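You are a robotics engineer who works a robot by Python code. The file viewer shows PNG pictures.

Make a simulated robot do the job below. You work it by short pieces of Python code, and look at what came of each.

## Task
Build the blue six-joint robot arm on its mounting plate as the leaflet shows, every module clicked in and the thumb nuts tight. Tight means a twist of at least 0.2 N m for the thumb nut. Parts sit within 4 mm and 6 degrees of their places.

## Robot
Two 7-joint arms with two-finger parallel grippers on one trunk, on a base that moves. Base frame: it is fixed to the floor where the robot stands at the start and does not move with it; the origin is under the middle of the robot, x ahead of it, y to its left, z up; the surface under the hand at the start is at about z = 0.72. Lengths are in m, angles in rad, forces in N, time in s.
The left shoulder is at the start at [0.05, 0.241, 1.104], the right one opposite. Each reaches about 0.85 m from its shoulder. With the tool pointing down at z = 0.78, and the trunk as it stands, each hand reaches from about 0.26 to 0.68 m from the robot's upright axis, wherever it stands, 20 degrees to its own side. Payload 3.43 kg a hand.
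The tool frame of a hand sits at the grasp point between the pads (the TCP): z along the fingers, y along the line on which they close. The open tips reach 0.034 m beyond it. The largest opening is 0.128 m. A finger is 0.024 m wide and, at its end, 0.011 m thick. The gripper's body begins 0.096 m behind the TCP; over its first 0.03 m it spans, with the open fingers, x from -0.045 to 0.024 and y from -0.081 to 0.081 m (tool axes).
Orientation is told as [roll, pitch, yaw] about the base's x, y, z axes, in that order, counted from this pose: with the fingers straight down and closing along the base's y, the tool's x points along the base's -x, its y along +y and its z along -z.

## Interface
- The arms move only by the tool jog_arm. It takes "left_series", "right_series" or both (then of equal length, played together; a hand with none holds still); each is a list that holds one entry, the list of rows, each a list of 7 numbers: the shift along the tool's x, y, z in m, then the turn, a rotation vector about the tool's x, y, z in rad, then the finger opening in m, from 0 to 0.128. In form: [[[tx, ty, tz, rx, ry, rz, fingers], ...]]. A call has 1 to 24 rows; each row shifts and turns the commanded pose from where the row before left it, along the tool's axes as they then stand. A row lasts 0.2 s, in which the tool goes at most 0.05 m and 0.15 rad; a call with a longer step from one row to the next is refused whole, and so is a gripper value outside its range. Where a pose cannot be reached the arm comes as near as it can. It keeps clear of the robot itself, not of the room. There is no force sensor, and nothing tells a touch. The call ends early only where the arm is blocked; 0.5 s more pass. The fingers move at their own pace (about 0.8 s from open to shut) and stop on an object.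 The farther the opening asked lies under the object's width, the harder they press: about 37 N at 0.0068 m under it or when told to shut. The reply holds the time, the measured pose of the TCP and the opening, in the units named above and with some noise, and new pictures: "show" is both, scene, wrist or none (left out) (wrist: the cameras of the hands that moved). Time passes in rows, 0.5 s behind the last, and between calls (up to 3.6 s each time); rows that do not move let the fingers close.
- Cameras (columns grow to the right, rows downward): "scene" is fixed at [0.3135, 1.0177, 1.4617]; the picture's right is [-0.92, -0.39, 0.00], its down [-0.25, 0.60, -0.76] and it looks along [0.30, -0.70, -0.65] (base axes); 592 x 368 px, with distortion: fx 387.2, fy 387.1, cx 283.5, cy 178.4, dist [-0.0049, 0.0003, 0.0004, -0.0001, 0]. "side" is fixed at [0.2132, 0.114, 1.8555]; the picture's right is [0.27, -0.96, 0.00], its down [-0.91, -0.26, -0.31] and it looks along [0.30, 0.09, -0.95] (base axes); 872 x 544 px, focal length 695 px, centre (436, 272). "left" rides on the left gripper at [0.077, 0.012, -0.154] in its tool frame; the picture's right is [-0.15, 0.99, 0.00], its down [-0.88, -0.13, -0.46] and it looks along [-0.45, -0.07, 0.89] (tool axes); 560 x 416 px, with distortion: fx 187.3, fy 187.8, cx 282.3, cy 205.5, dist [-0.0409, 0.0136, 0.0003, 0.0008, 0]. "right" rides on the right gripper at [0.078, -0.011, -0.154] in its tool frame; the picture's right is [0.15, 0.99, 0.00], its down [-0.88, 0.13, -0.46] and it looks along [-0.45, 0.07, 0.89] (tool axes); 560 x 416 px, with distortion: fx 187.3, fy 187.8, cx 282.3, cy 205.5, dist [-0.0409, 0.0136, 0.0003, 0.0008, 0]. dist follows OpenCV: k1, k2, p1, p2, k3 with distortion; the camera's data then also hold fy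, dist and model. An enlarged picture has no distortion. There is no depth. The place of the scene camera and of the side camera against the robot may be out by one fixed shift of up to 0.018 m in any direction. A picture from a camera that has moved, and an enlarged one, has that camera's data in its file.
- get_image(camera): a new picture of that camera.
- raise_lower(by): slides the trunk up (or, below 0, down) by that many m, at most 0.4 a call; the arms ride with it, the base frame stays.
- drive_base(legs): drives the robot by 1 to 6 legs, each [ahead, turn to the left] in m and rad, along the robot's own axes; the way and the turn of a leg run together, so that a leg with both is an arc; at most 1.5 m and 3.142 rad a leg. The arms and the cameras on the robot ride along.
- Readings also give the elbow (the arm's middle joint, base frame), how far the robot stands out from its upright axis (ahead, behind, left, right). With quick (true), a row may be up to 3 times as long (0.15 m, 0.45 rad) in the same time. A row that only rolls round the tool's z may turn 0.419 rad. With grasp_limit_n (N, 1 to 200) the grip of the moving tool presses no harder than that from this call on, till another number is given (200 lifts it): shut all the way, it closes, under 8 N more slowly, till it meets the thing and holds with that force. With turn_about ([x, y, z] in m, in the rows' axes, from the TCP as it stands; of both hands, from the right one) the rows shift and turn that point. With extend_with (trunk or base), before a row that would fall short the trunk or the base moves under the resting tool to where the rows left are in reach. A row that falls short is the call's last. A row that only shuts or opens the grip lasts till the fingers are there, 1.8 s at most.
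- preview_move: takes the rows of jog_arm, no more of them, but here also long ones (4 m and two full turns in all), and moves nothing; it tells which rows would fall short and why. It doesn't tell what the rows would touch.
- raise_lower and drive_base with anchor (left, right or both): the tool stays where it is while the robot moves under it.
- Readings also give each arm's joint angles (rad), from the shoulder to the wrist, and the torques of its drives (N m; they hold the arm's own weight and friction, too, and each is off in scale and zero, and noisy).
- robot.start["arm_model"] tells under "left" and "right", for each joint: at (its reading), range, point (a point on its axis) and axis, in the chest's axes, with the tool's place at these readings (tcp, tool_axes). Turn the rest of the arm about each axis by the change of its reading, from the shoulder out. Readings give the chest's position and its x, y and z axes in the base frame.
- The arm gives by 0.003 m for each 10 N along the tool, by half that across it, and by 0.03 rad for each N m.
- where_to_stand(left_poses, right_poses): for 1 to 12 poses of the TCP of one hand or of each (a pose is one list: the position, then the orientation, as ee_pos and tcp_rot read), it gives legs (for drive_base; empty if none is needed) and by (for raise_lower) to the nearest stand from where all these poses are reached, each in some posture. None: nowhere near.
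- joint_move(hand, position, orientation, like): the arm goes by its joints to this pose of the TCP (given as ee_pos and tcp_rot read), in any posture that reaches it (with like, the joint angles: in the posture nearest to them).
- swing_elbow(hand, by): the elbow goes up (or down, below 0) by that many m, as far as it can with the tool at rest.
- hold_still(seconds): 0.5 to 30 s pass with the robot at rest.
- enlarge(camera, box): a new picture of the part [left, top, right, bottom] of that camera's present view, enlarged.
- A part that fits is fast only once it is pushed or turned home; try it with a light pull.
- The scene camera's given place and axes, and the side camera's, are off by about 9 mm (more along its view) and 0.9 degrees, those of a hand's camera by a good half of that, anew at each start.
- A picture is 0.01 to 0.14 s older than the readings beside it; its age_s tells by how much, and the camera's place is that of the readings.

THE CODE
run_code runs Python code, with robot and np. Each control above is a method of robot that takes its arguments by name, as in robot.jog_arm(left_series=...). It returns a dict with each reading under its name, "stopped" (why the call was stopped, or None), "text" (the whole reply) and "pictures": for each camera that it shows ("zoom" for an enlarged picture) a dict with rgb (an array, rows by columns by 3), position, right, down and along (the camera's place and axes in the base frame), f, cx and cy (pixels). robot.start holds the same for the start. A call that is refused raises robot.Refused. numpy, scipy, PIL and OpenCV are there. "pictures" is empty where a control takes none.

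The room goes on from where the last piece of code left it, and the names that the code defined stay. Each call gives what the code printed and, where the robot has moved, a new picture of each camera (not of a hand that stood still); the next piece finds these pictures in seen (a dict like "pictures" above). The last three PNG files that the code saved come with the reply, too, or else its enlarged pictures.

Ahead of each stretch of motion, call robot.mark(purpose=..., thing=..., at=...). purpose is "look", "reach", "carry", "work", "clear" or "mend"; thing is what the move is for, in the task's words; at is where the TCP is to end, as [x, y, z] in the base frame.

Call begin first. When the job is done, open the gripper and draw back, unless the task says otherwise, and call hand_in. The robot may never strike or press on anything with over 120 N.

Request:
begin()

```text
The code runs in /workdir/runs/start0.
time: 0.0
left_ee_pos: [0.3711, 0.2352, 0.9758]
left_tcp_rot: [0.001, -0.001, 0.002]
left_grip_width: 0.1279
left_joint angles: [1.677, 0.991, -1.312, 2.094, -1.34, 1.84, -1.998]
left_joint torques: [7.14, -0.56, 3.97, 0.02, -0.2, -0.18, 0.1]
left_elbow: [0.2352, 0.4907, 1.1326]
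right_ee_pos: [0.432, -0.0881, 1.014]
right_tcp_rot: [-0.001, 0.002, -0.001]
right_grip_width: 0.128
right_joint angles: [1.688, 0.426, -1.253, 1.681, -1.417, 1.92, -1.843]
right_joint torques: [11.99, -0.1, 6.35, -0.27, 0.09, 0.06, -0.21]
right_elbow: [0.3343, -0.3545, 1.144]
trunk travel left (down, up): [-0.275, 0.126]
robot x, y, heading: [-0.0015, 0.0039, 0.0]
stands out: [0.477, 0.28, 0.555, 0.418]
chest position: [-0.0, 0.0002, 1.1036]
chest axes: [[1.0, 0.0, 0.0], [0.0, 1.0, 0.0], [0.0, 0.0, 1.0]]
at 0 s; pictures: scene, right, left, side
```

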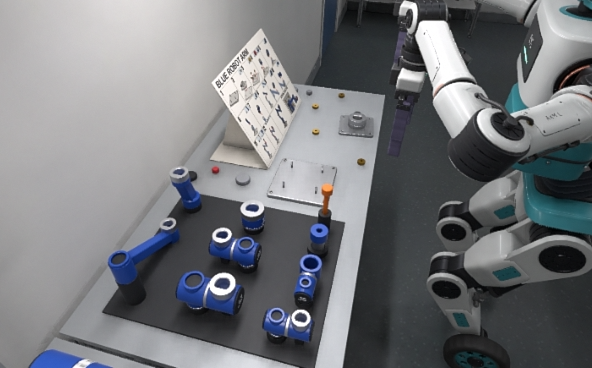

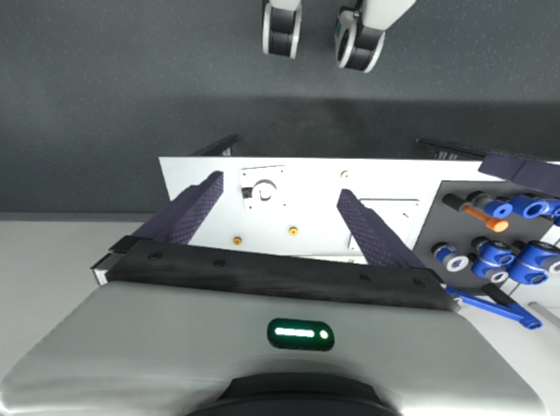

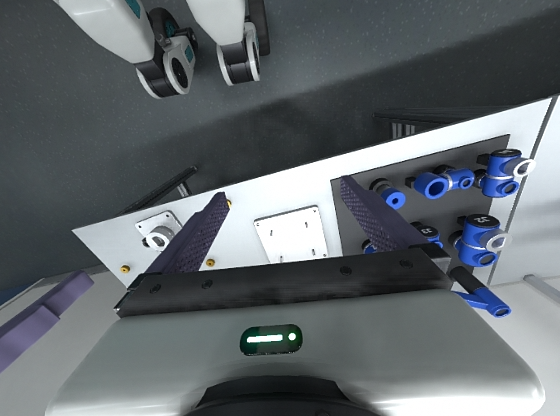

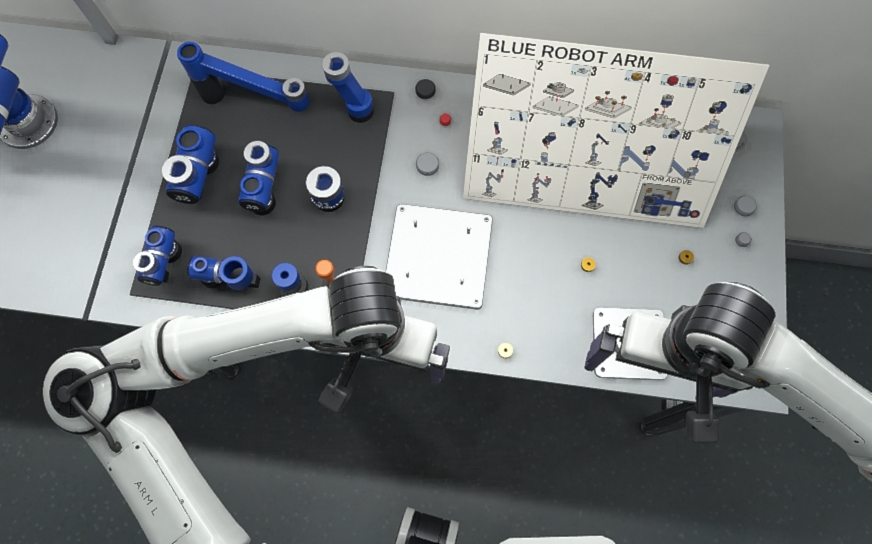

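```python
import PIL.Image as I, cv2
print(robot.start.keys())
def sv(p,name,s=1):
    im=I.fromarray(p['rgb'] if isinstance(p,dict) else p)
    if s!=1: im=im.resize((int(im.width*s),int(im.height*s)),I.LANCZOS)
    im.save(name)
r=robot.enlarge(camera='side',box=[460,25,780,235]); print(r['text']); z=r['pictures']['zoom']; print({k:v for k,v in z.items() if k!='rgb'}, z['rgb'].shape)
sv(z,'a.png')
print(robot.start['arm_model'])
```

```text
dict_keys(['stopped', 'text', 'time', 'left_ee_pos', 'left_tcp_rot', 'left_grip_width', 'left_joint angles', 'left_joint torques', 'left_elbow', 'right_ee_pos', 'right_tcp_rot', 'right_grip_width', 'right_joint angles', 'right_joint torques', 'right_elbow', 'trunk travel left (down, up)', 'robot x, y, heading', 'stands out', 'chest position', 'chest axes', 'pictures', 'arm_model'])
2.59 times; it has an f, cx and cy of its own
{'position': array([0.2132, 0.114 , 1.8555]), 'right': array([ 0.2723, -0.9622,  0.    ]), 'down': array([-0.9133, -0.2585, -0.3147]), 'along': array([ 0.3028,  0.0857, -0.9492]), 'f': 1799.4, 'cx': -40.6, 'cy': 639.8, 'age_s': 0.077} (544, 872, 3)
{'left': {'at': [1.67674, 0.9917, -1.31266, 2.09527, -1.34076, 1.83888, -1.9984], 'range': [[-1.15192, 2.96706], [-0.40143, 2.56563], [-2.56563, 2.56563], [0.03491, 2.51327], [-2.86234, 2.86234], [-2.00713, 2.00713], [-3.00197, 3.00197]], 'point': [[0.05, 0.1767, 0.0], [0.05, 0.2411, 0.0], [0.1006, 0.319, 0.0054], [0.2342, 0.49, 0.0247], [0.2899, 0.415, 0.0546], [0.3717, 0.2361, 0.1086], [0.3717, 0.2361, 0.0536]], 'axis': [[0.0, -1.0, 0.0], [-0.1058, 0.0, 0.9944], [-0.5441, -0.837, -0.0579], [0.3148, -0.1397, -0.9388], [-0.4007, 0.8771, -0.2649], [0.9095, 0.4156, 0.0003], [-0.0003, 0.0, 1.0]], 'slides': [False, False, False, False, False, False, False], 'tcp': [0.3717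, 0.2361, -0.1274], 'tool_axes': [[-1.0, -0.001, -0.0003], [-0.001, 1.0, 0.0], [0.0003, 0.0, -1.0]]}, 'right': {'at': [1.68738, 0.42638, -1.25332, 1.68128, -1.41651, 1.92021, -1.84254], 'range': [[-1.15192, 2.96706], [-0.40143, 2.56563], [-2.56563, 2.56563], [0.03491, 2.51327], [-2.86234, 2.86234], [-2.00713, 2.00713], [-3.00197, 3.00197]], 'point': [[0.05, -0.1768, 0.0], [0.05, -0.2412, 0.0], [0.1341, -0.2796, 0.0099], [0.3374, -0.3521, 0.04], [0.3804, -0.2715, 0.0757], [0.4318, -0.0868, 0.1454], [0.4318, -0.0868, 0.0904]], 'axis': [[0.0, -1.0, 0.0], [0.1164, 0.0, -0.9932], [0.9043, -0.4136, 0.106], [-0.2388, -0.2842, 0.9286], [0.2521, 0.9053, 0.3419], [-0.9633, 0.2683, -0.0001], [0.0, -0.0005, -1.0]], 'slides': [False, False, False, False, False, False, False], 'tcp': [0.4318, -0.0869, -0.0906], 'tool_axes': [[-1.0, -0.0001, 0.0], [-0.0001, 1.0, -0.0005], [0.0, -0.0005, -1.0]]}}
at 0 s; pictures: a.png
```

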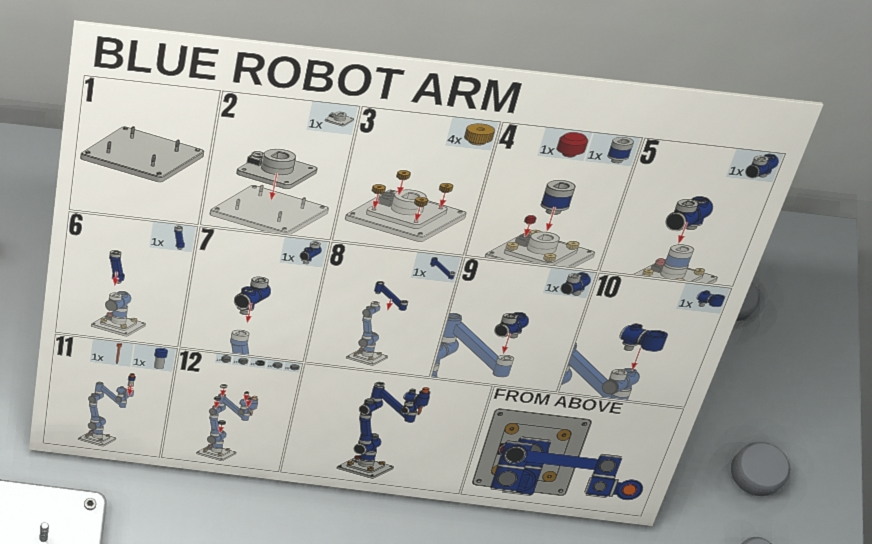

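```python
def zm(cam,box,name=None,s=1):
    r=robot.enlarge(camera=cam,box=box); z=r['pictures']['zoom']
    if name: sv(z,name,s)
    return z
zm('side',[478,48,623,138],'a.png',1.5)
zm('side',[620,58,765,148],'b.png',1.5)
zm('side',[470,100,615,190],'c.png',1.5)
```

```text
at 0 s; pictures: a.png, b.png, c.png
```

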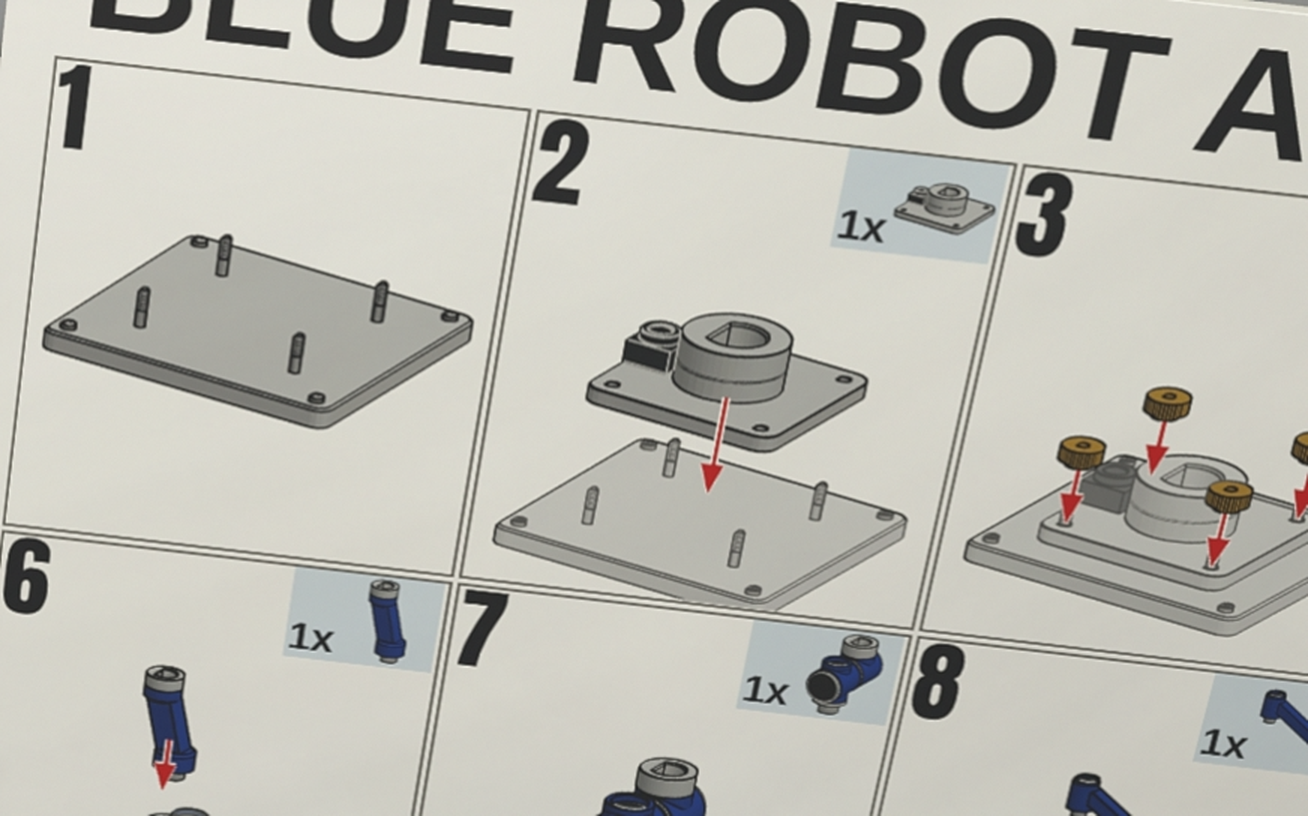

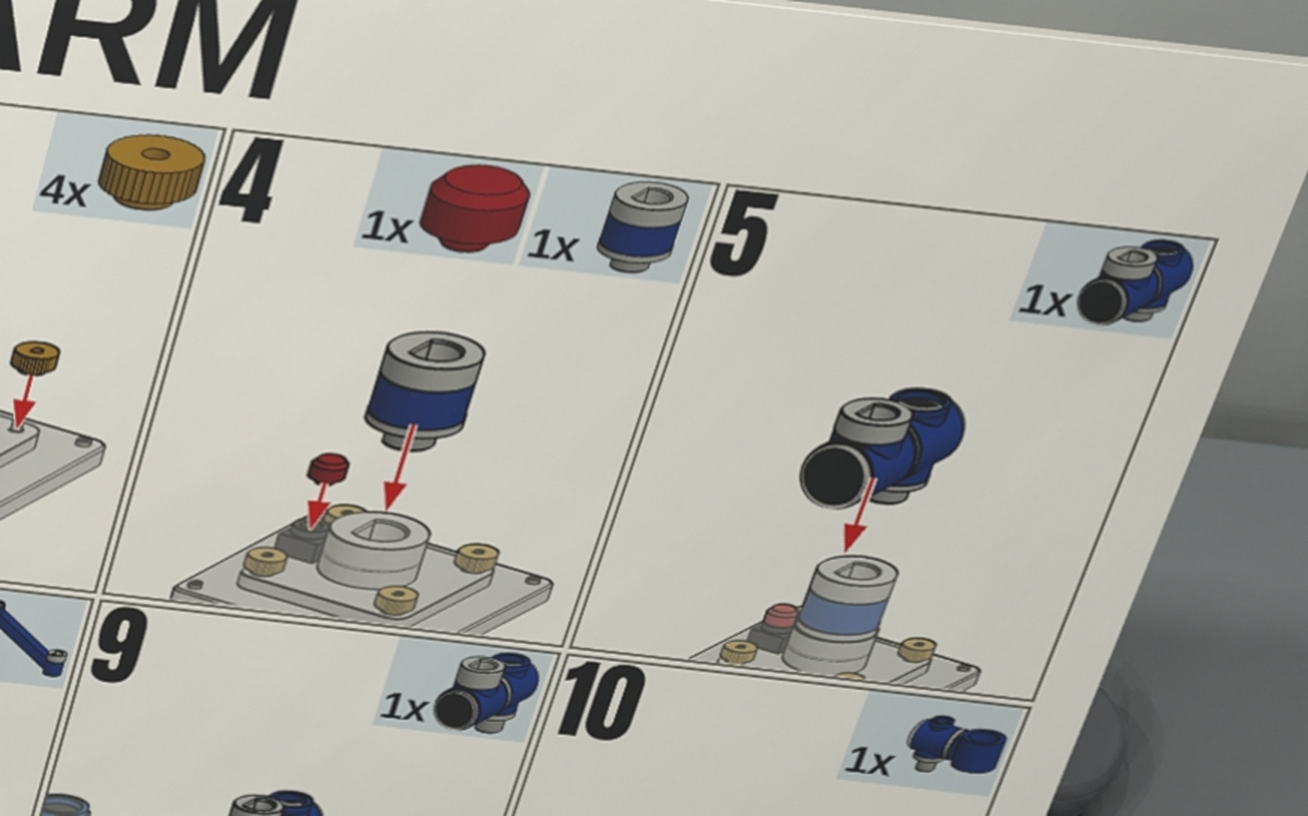

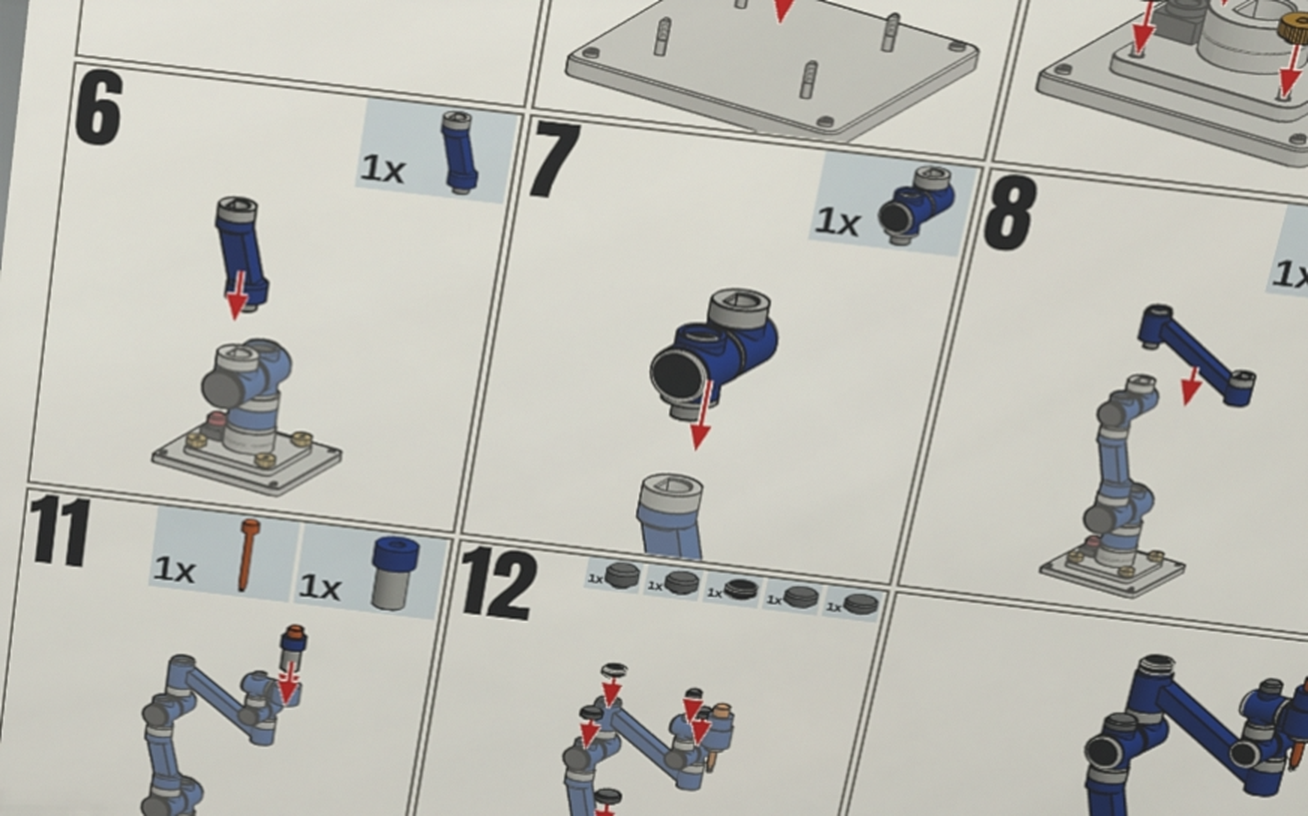

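```python
zm('side',[600,110,745,200],'a.png',1.5)
zm('side',[465,140,600,215],'b.png',1.5)
zm('side',[570,150,720,232],'c.png',1.5)
```

```text
at 0 s; pictures: a.png, b.png, c.png
```

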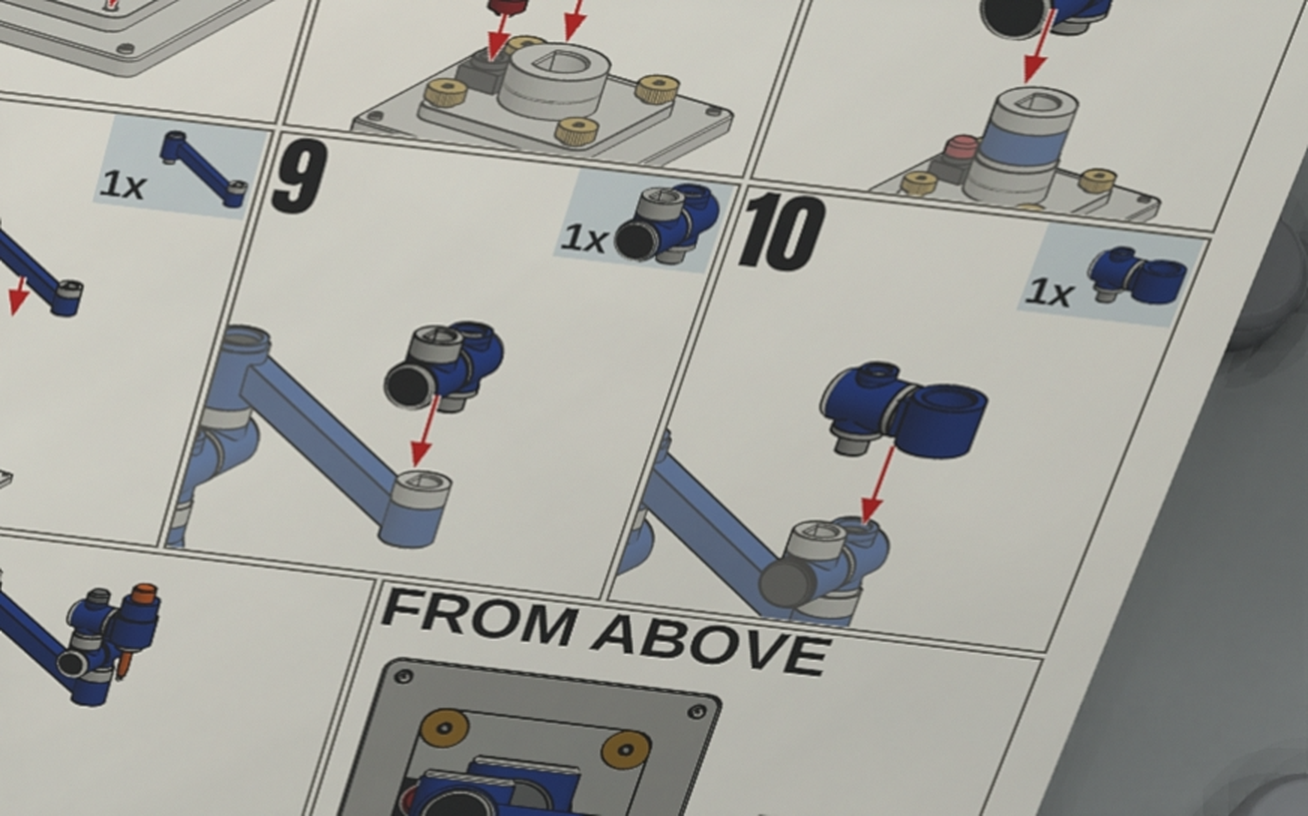

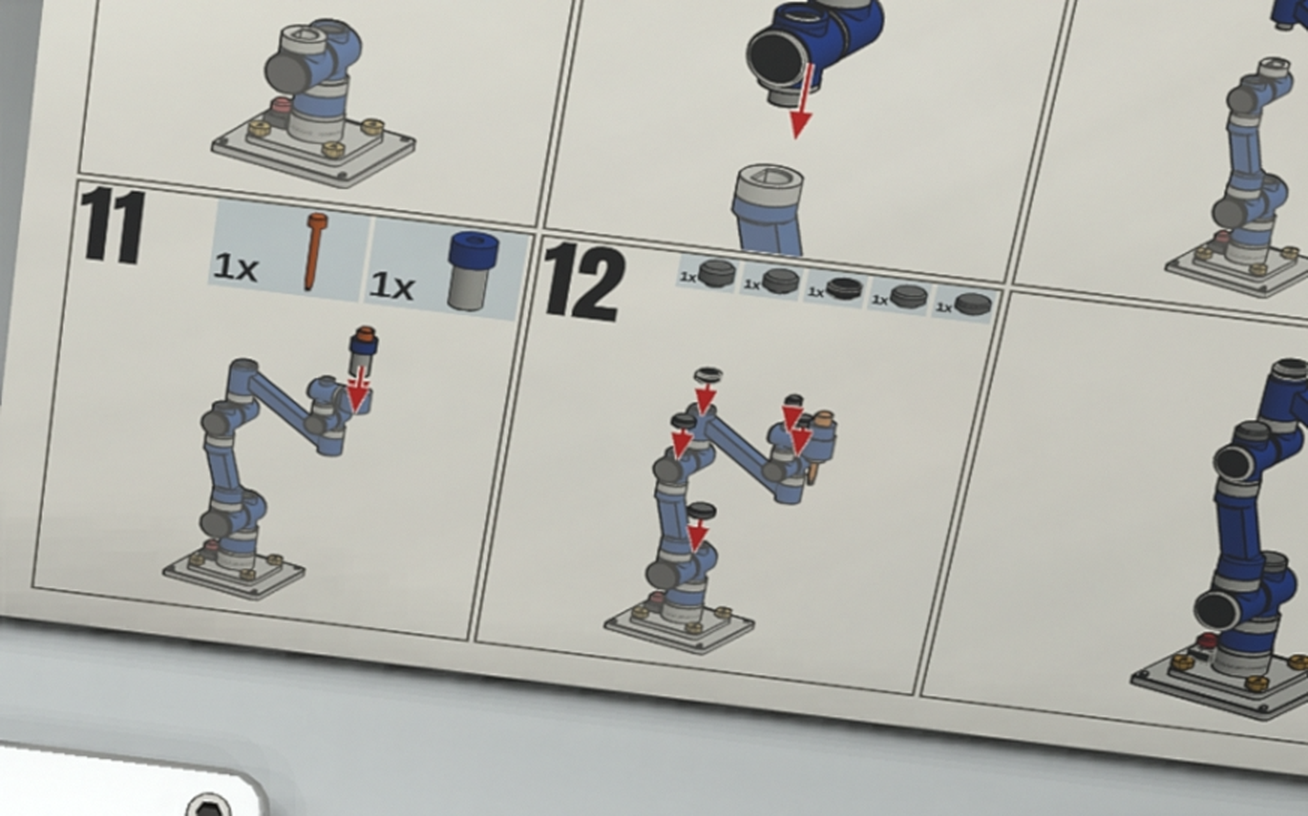

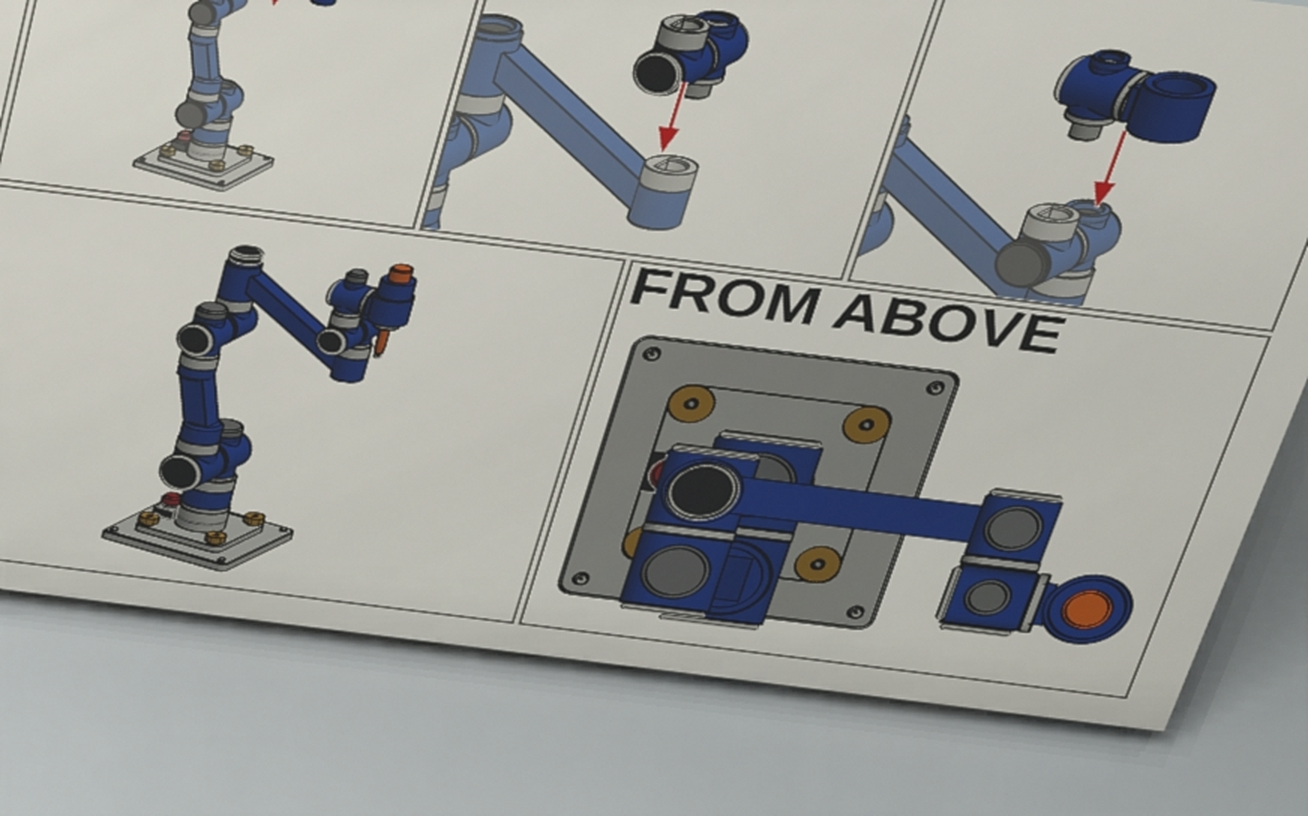

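```python
zm('side',[120,30,410,320],'a.png',1.5)
zm('side',[380,60,620,380],'b.png',1.5)
zm('side',[560,110,800,420],'c.png',1.5)
```

```text
at 0 s; pictures: a.png, b.png, c.png
```

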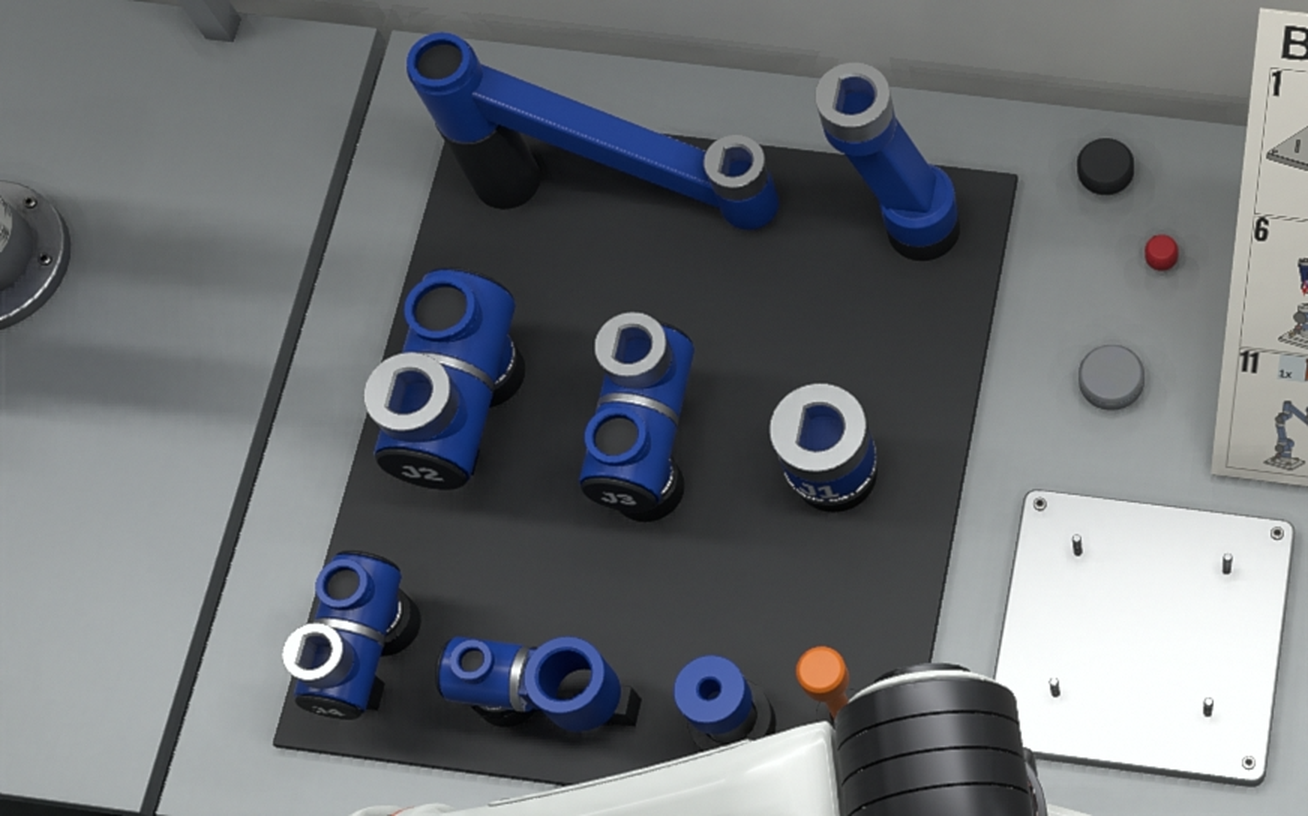

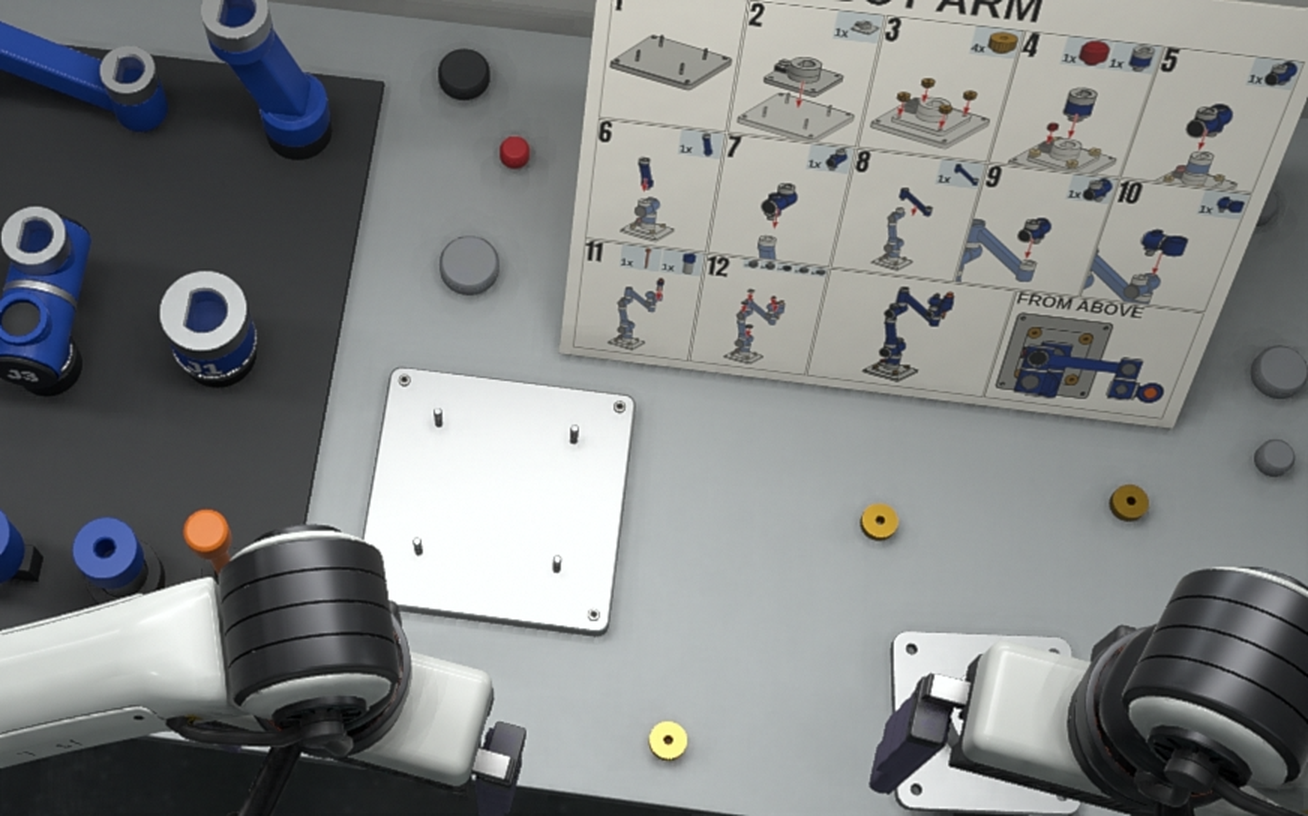

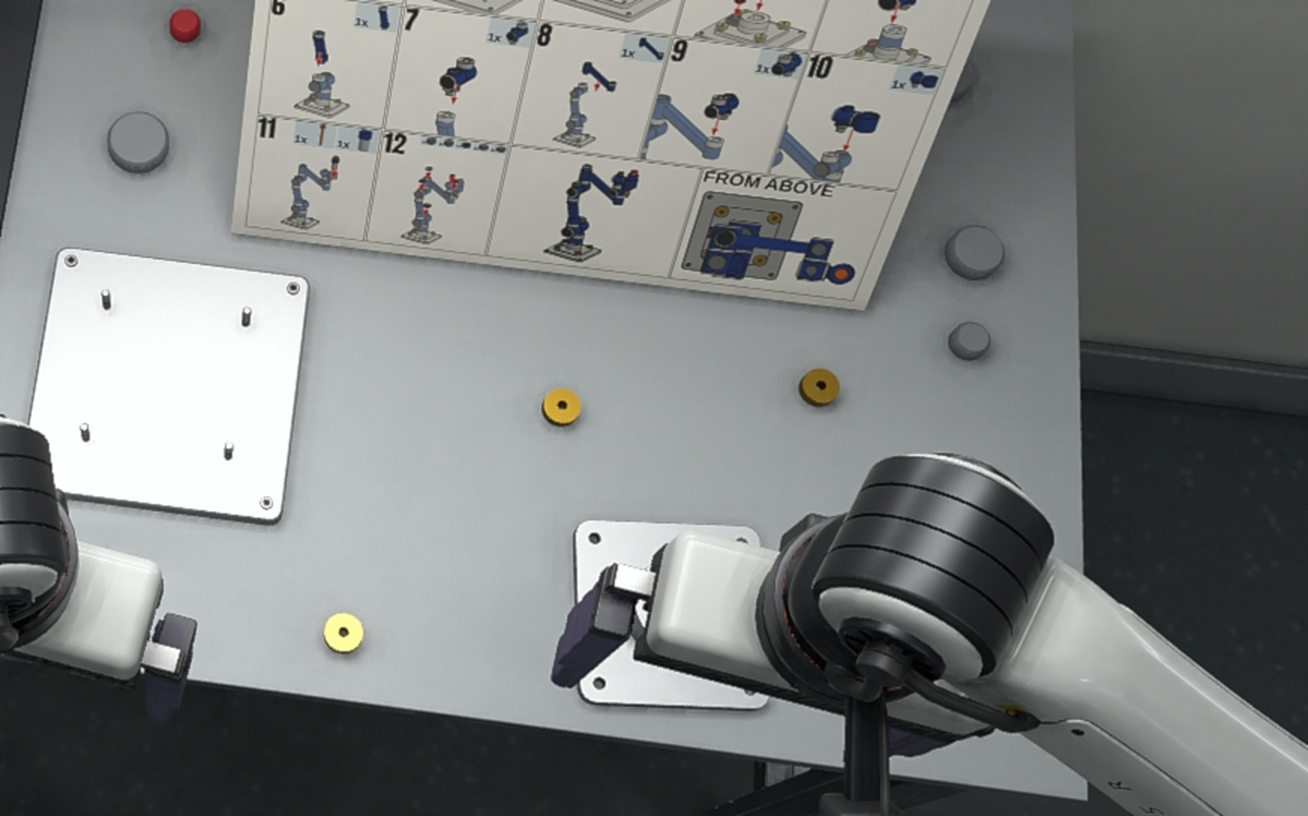

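```python
zm('scene',[90,155,350,360],'a.png',1.5)
zm('scene',[200,70,400,220],'b.png',1.5)
zm('scene',[290,80,390,145],'c.png',1.5)
```

```text
at 0 s; pictures: a.png, b.png, c.png
```

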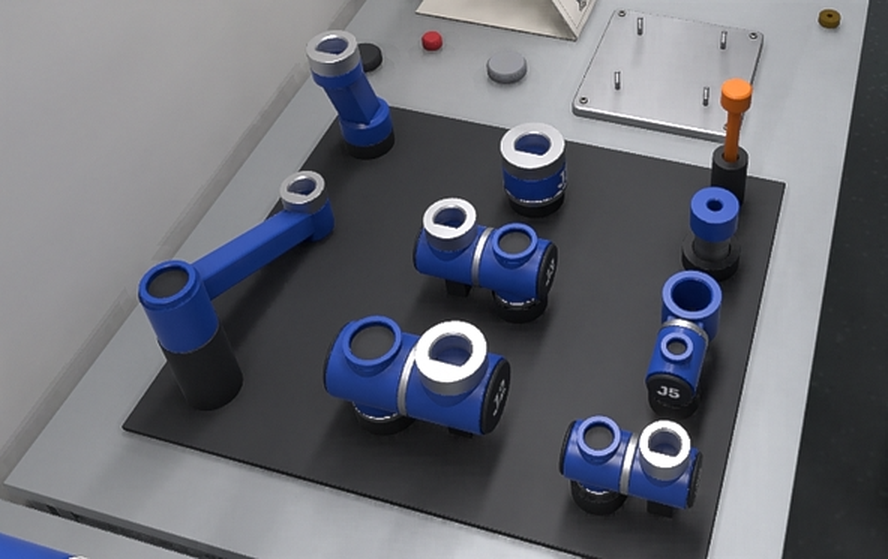

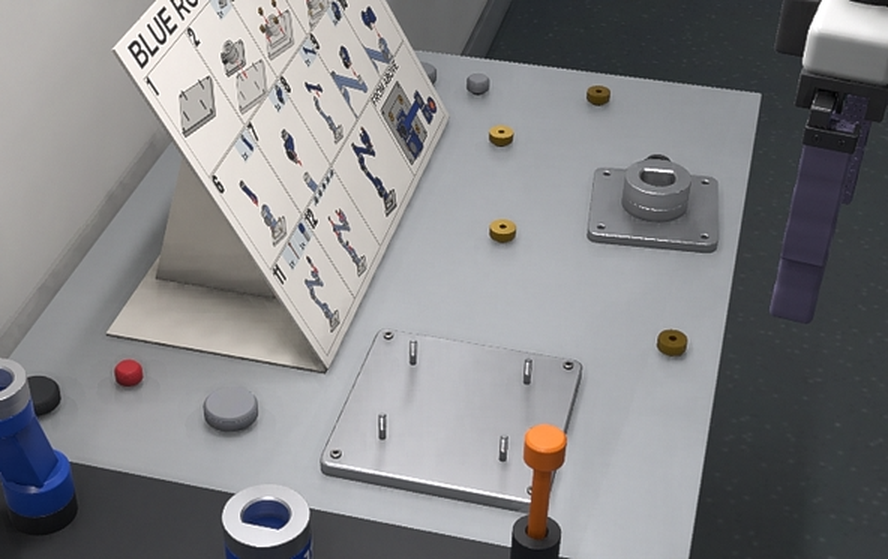

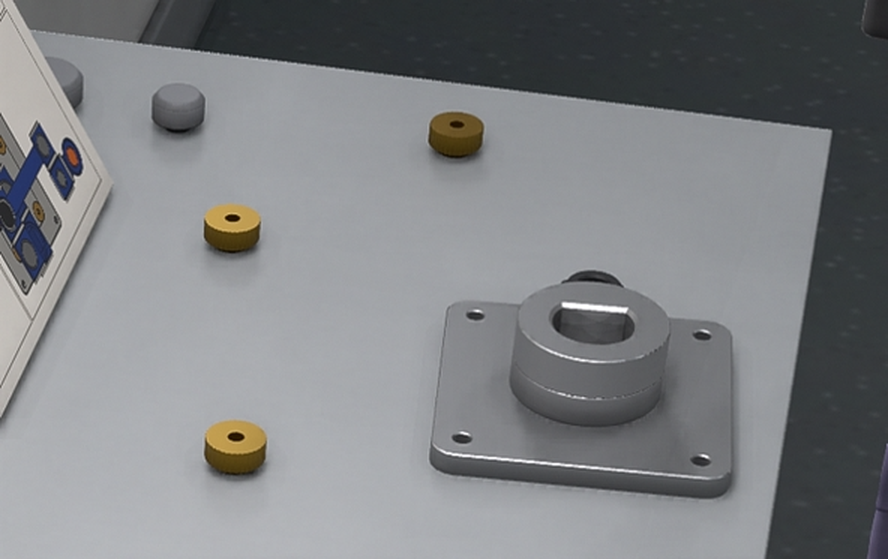

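```python
import time
for i in range(4):
    r=robot.get_image(camera='left'); p=r['pictures']['left']
    if i==0: print(r.keys()); print(r['text'])
    print({k:v for k,v in p.items() if k!='rgb'})
print({c:{k:v for k,v in p.items() if k!='rgb'} for c,p in robot.start['pictures'].items()})
print([m for m in dir(robot) if not m.startswith('_')])
zm('left',[60,140,300,320],'a.png',1.5)
zm('left',[320,120,560,330],'b.png',1.5)
zm('right',[180,130,400,290],'c.png',1.5)
```

```text
dict_keys(['stopped', 'text', 'taken', 'pictures'])
taken
{'position': array([0.2946, 0.2481, 1.1306]), 'right': array([ 1.449e-01,  9.895e-01, -2.000e-04]), 'down': array([ 0.8803, -0.1289,  0.4564]), 'along': array([ 0.4516, -0.0663, -0.8897]), 'f': 187.3, 'cx': 282.3, 'cy': 205.5, 'fy': 187.8, 'dist': array([-0.0409,  0.0136,  0.0003,  0.0008,  0.    ]), 'model': 'radial', 'age_s': 0.046}
{'position': array([0.2946, 0.2481, 1.1306]), 'right': array([ 1.449e-01,  9.895e-01, -2.000e-04]), 'down': array([ 0.8803, -0.1289,  0.4564]), 'along': array([ 0.4516, -0.0663, -0.8897]), 'f': 187.3, 'cx': 282.3, 'cy': 205.5, 'fy': 187.8, 'dist': array([-0.0409,  0.0136,  0.0003,  0.0008,  0.    ]), 'model': 'radial', 'age_s': 0.046}
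{'position': array([0.2946, 0.2481, 1.1306]), 'right': array([ 1.449e-01,  9.895e-01, -2.000e-04]), 'down': array([ 0.8803, -0.1289,  0.4564]), 'along': array([ 0.4516, -0.0663, -0.8897]), 'f': 187.3, 'cx': 282.3, 'cy': 205.5, 'fy': 187.8, 'dist': array([-0.0409,  0.0136,  0.0003,  0.0008,  0.    ]), 'model': 'radial', 'age_s': 0.046}
{'position': array([0.2946, 0.2481, 1.1306]), 'right': array([ 1.449e-01,  9.895e-01, -2.000e-04]), 'down': array([ 0.8803, -0.1289,  0.4564]), 'along': array([ 0.4516, -0.0663, -0.8897]), 'f': 187.3, 'cx': 282.3, 'cy': 205.5, 'fy': 187.8, 'dist': array([-0.0409,  0.0136,  0.0003,  0.0008,  0.    ]), 'model': 'radial', 'age_s': 0.046}
{'scene': {'position': array([0.3135, 1.0177, 1.4617]), 'right': array([-0.9204, -0.391 ,  0.    ]), 'down': array([-0.2548,  0.5997, -0.7585]), 'along': array([ 0.2966, -0.6981, -0.6516]), 'f': 387.2, 'cx': 283.5, 'cy': 178.4, 'fy': 387.1, 'dist': array([-0.0049,  0.0003,  0.0004, -0.0001,  0.    ]), 'model': 'radial', 'age_s': 0.064}, 'right': {'position': array([ 0.3541, -0.1   ,  1.1665]), 'right': array([-0.1461,  0.9893, -0.0014]), 'down': array([0.8807, 0.1307, 0.4553]), 'along': array([ 0.4506,  0.0653, -0.8903]), 'f': 187.3, 'cx': 282.3, 'cy': 205.5, 'fy': 187.8, 'dist': array([-0.0409,  0.0136,  0.0003,  0.0008,  0.    ]), 'model': 'radial', 'age_s': 0.033}, 'left': {'position': array([0.2946, 0.2481, 1.1306]), 'right': array([ 1.449e-01,  9.895e-01, -2.000e-04]), 'down': array([ 0.8803, -0.1289,  0.4564]), 'along': array([ 0.4516, -0.0663, -0.8897]), 'f': 187.3, 'cx': 282.3, 'cy': 205.5, 'fy': 187.8, 'dist': array([-0.0409,  0.0136,  0.0003,  0.0008,  0.    ]), 'model': 'radial', 'age_s': 0.046}, 'side': {'position': array([0.2132, 0.114 , 1.8555]), 'right': array([ 0.2723, -0.9622,  0.    ]), 'down':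 array([-0.9133, -0.2585, -0.3147]), 'along': array([ 0.3028,  0.0857, -0.9492]), 'f': 694.6, 'cx': 436.0, 'cy': 272.0, 'age_s': 0.077}}
['Refused', 'start']
at 0 s; pictures: a.png, b.png, c.png
```

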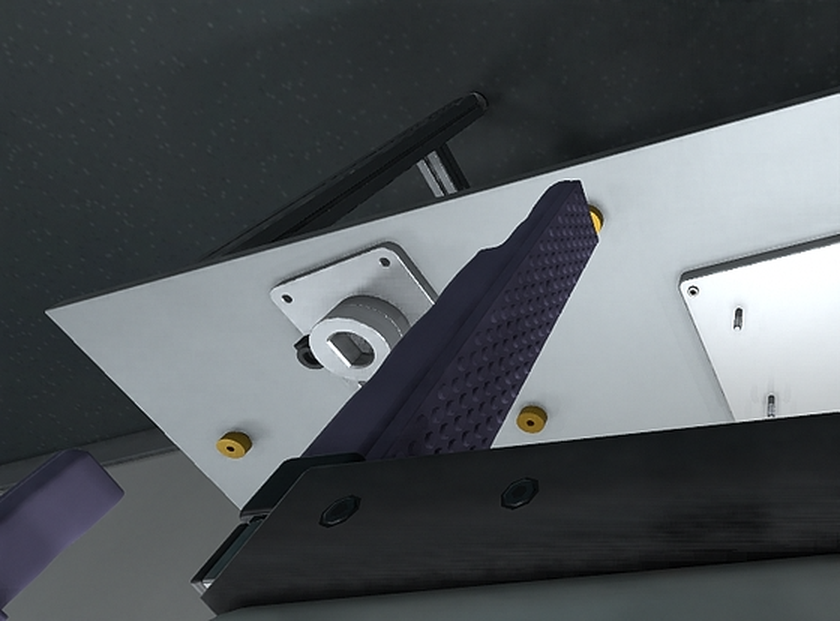

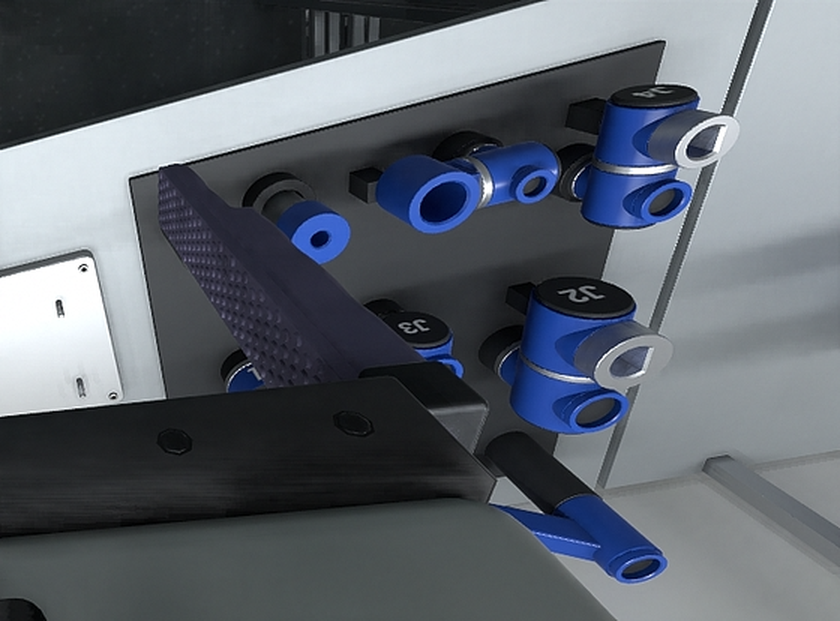

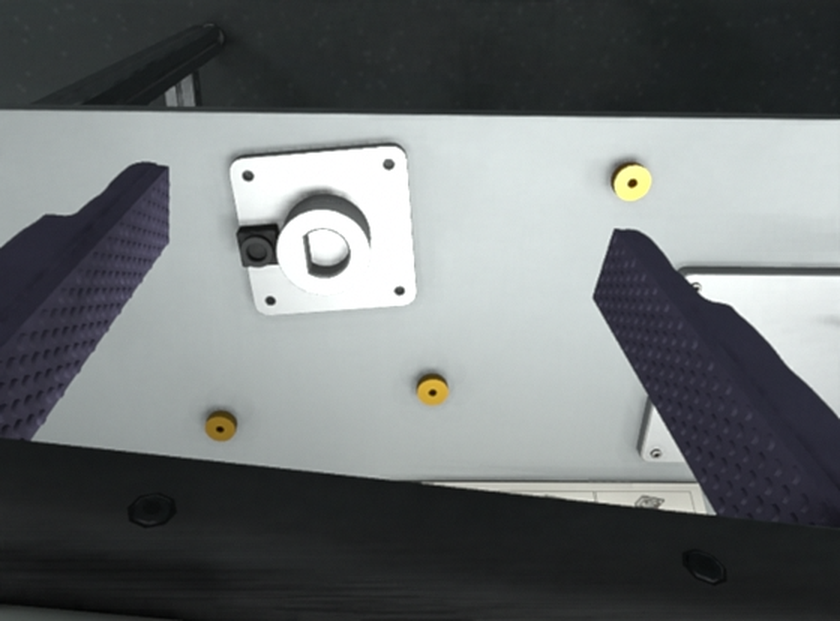

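```python
lib=r'''
import numpy as np, cv2, pickle, time
import PIL.Image as I
from scipy.spatial.transform import Rotation as Rot
from scipy.optimize import least_squares
from scipy import ndimage as ndi
np.set_printoptions(precision=4,suppress=True,linewidth=160)
SZ={'side':(872,544),'scene':(592,368),'left':(560,416),'right':(560,416)}
def Rcam(p):
    M=np.array([p['right'],p['down'],p['along']]).T
    u,s,vt=np.linalg.svd(M); return u@vt
def big(cam,box=None,k=6):
    """stitched pinhole view; box in raw pixels"""
    W,H=SZ[cam]
    if box is None: box=[0,0,W,H]
    box=[max(0,box[0]),max(0,box[1]),min(W,box[2]),min(H,box[3])]
    w,h=W/k,H/k
    nx=max(1,int(np.ceil((box[2]-box[0]-w)/(w*0.93)))+1); ny=max(1,int(np.ceil((box[3]-box[1]-h)/(h*0.93)))+1)
    xs=np.linspace(box[0],box[2]-w,nx) if nx>1 else [(box[0]+box[2]-w)/2]
    ys=np.linspace(box[1],box[3]-h,ny) if ny>1 else [(box[1]+box[3]-h)/2]
    T=[]
    for y in ys:
        for x in xs:
            x=min(max(x,0),W-w); y=min(max(y,0),H-h)
            z=robot.enlarge(camera=cam,box=[float(x),float(y),float(x+w),float(y+h)])['pictures']['zoom']; T.append(z)
    f=np.median([t['f'] for t in T])
    x0=min((0-t['cx'])/t['f']*f for t in T); x1=max((W-t['cx'])/t['f']*f for t in T)
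    y0=min((0-t['cy'])/t['f']*f for t in T); y1=max((H-t['cy'])/t['f']*f for t in T)
    cx,cy=-x0,-y0; OW,OH=int(x1-x0),int(y1-y0)
    out=np.zeros((OH,OW,3),np.uint8); best=np.zeros((OH,OW),np.float32)
    yy,xx=np.mgrid[0:H,0:W]; wgt=np.minimum(np.minimum(xx+1,W-xx),np.minimum(yy+1,H-yy)).astype(np.float32)
    for t in T:
        s=f/t['f']
        M=np.array([[s,0,cx-s*t['cx']+0.5*s-0.5],[0,s,cy-s*t['cy']+0.5*s-0.5]])
        a=cv2.warpAffine(t['rgb'],M,(OW,OH),flags=cv2.INTER_CUBIC,borderMode=cv2.BORDER_REPLICATE); b=cv2.warpAffine(wgt,M,(OW,OH))
        m=b>best; out[m]=a[m]; best[m]=b[m]
    t=T[0]
    return dict(cam=cam,rgb=out,f=f,cx=cx,cy=cy,position=np.array(t['position']),R=Rcam(t))
def sv(p,name,s=1):
    im=I.fromarray(p['rgb'] if isinstance(p,dict) else p)
    if s!=1: im=im.resize((int(im.width*s),int(im.height*s)),I.LANCZOS)
    im.save(name)
'''
open('lib1.py','w').write(lib); exec(lib)
for cam,b in [('left',[100,100,100+560/6,100+416/6]),('left',[400,100,400+560/6,100+416/6]),('scene',[400,100,400+592/6,100+368/6])]:
    r=robot.enlarge(camera=cam,box=b); z=r['pictures']['zoom']; print(r['text'],{k:v for k,v in z.items() if k!='rgb'})
t0=time.time()
V={}
V['side0']=big('side',[100,20,800,430]); print(time.time()-t0)
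V['scene0']=big('scene',[50,20,440,368]); print(time.time()-t0)
sv(V['side0'],'a.png',0.25); sv(V['scene0'],'b.png',0.3)
```

```text
5.68 times; it has an f, cx and cy of its own {'position': array([0.2946, 0.2481, 1.1306]), 'right': array([ 0.1449,  0.9895, -0.0002]), 'down': array([ 0.8803, -0.1289,  0.4564]), 'along': array([ 0.4516, -0.0663, -0.8897]), 'f': 1063.4, 'cx': 1070.9, 'cy': 619.3, 'age_s': 0.046}
5.73 times; it has an f, cx and cy of its own {'position': array([0.2946, 0.2481, 1.1306]), 'right': array([ 0.1449,  0.9895, -0.0002]), 'down': array([ 0.8803, -0.1289,  0.4564]), 'along': array([ 0.4516, -0.0663, -0.8897]), 'f': 1073.4, 'cx': -684.4, 'cy': 622.5, 'age_s': 0.046}
5.98 times; it has an f, cx and cy of its own {'position': array([0.3135, 1.0177, 1.4617]), 'right': array([-0.9204, -0.391 ,  0.    ]), 'down': array([-0.2548,  0.5997, -0.7585]), 'along': array([ 0.2966, -0.6981, -0.6516]), 'f': 2314.0, 'cx': -696.8, 'cy': 472.6, 'age_s': 0.064}
78.37082934379578
127.05195450782776
at 0 s; pictures: a.png, b.png
```

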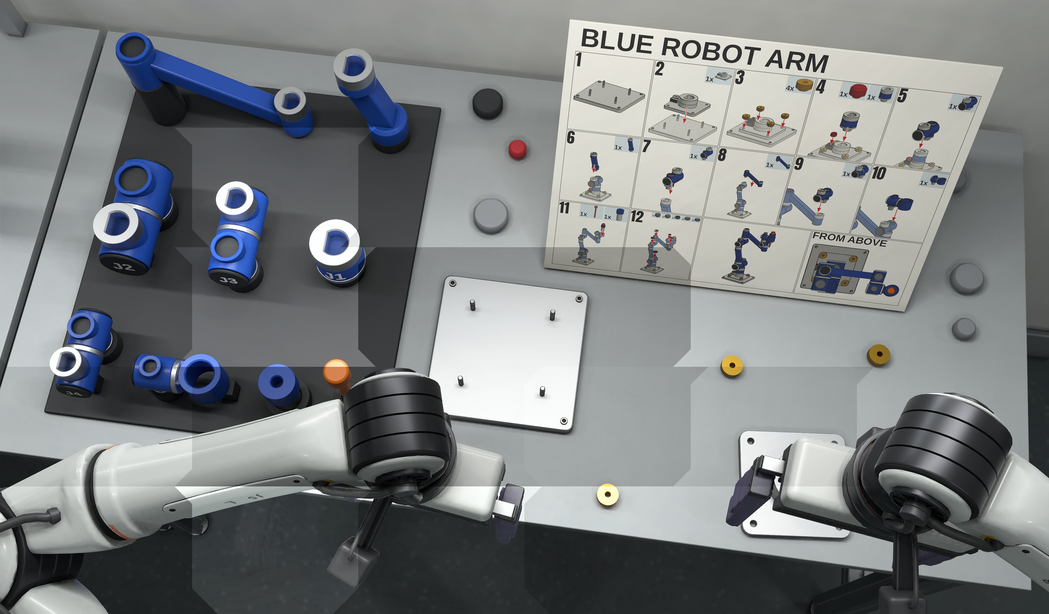

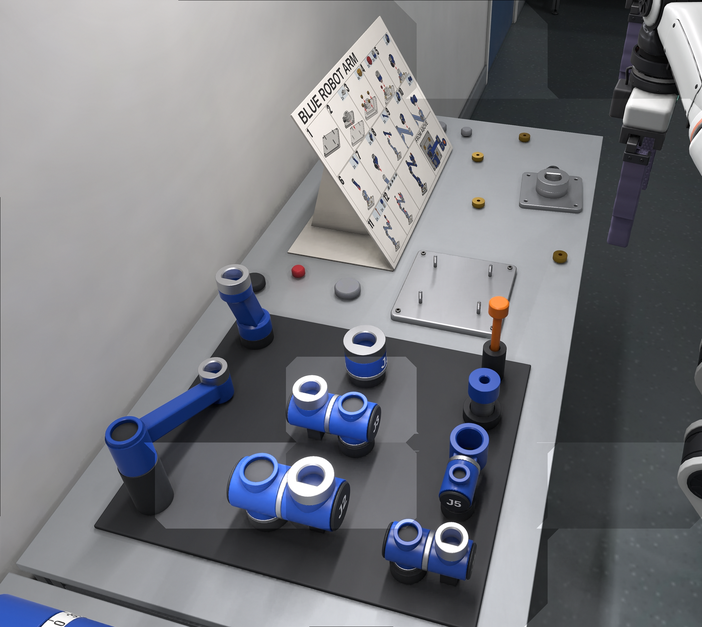

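```python
V['left0']=big('left',[60,120,560,320]); V['right0']=big('right',[150,145,560,340])
pickle.dump(V,open('V.pk','wb'))
sv(V['left0'],'a.png',0.4); sv(V['right0'],'b.png',0.45)
for k in V: print(k,V[k]['rgb'].shape,V[k]['f'],V[k]['cx'],V[k]['cy'])
```

```text
side0 (2459, 4199, 3) 4166.3 2015.5 1511.445111500516
scene0 (2090, 2342, 3) 2320.0 1402.6366782006921 954.6920415224913
left0 (1199, 2975, 3) 1083.0500000000002 1330.4384192213654 513.4149943577206
right0 (1168, 2446, 3) 1087.2 795.0251874062968 364.12330069930067
at 0 s; pictures: a.png, b.png
```

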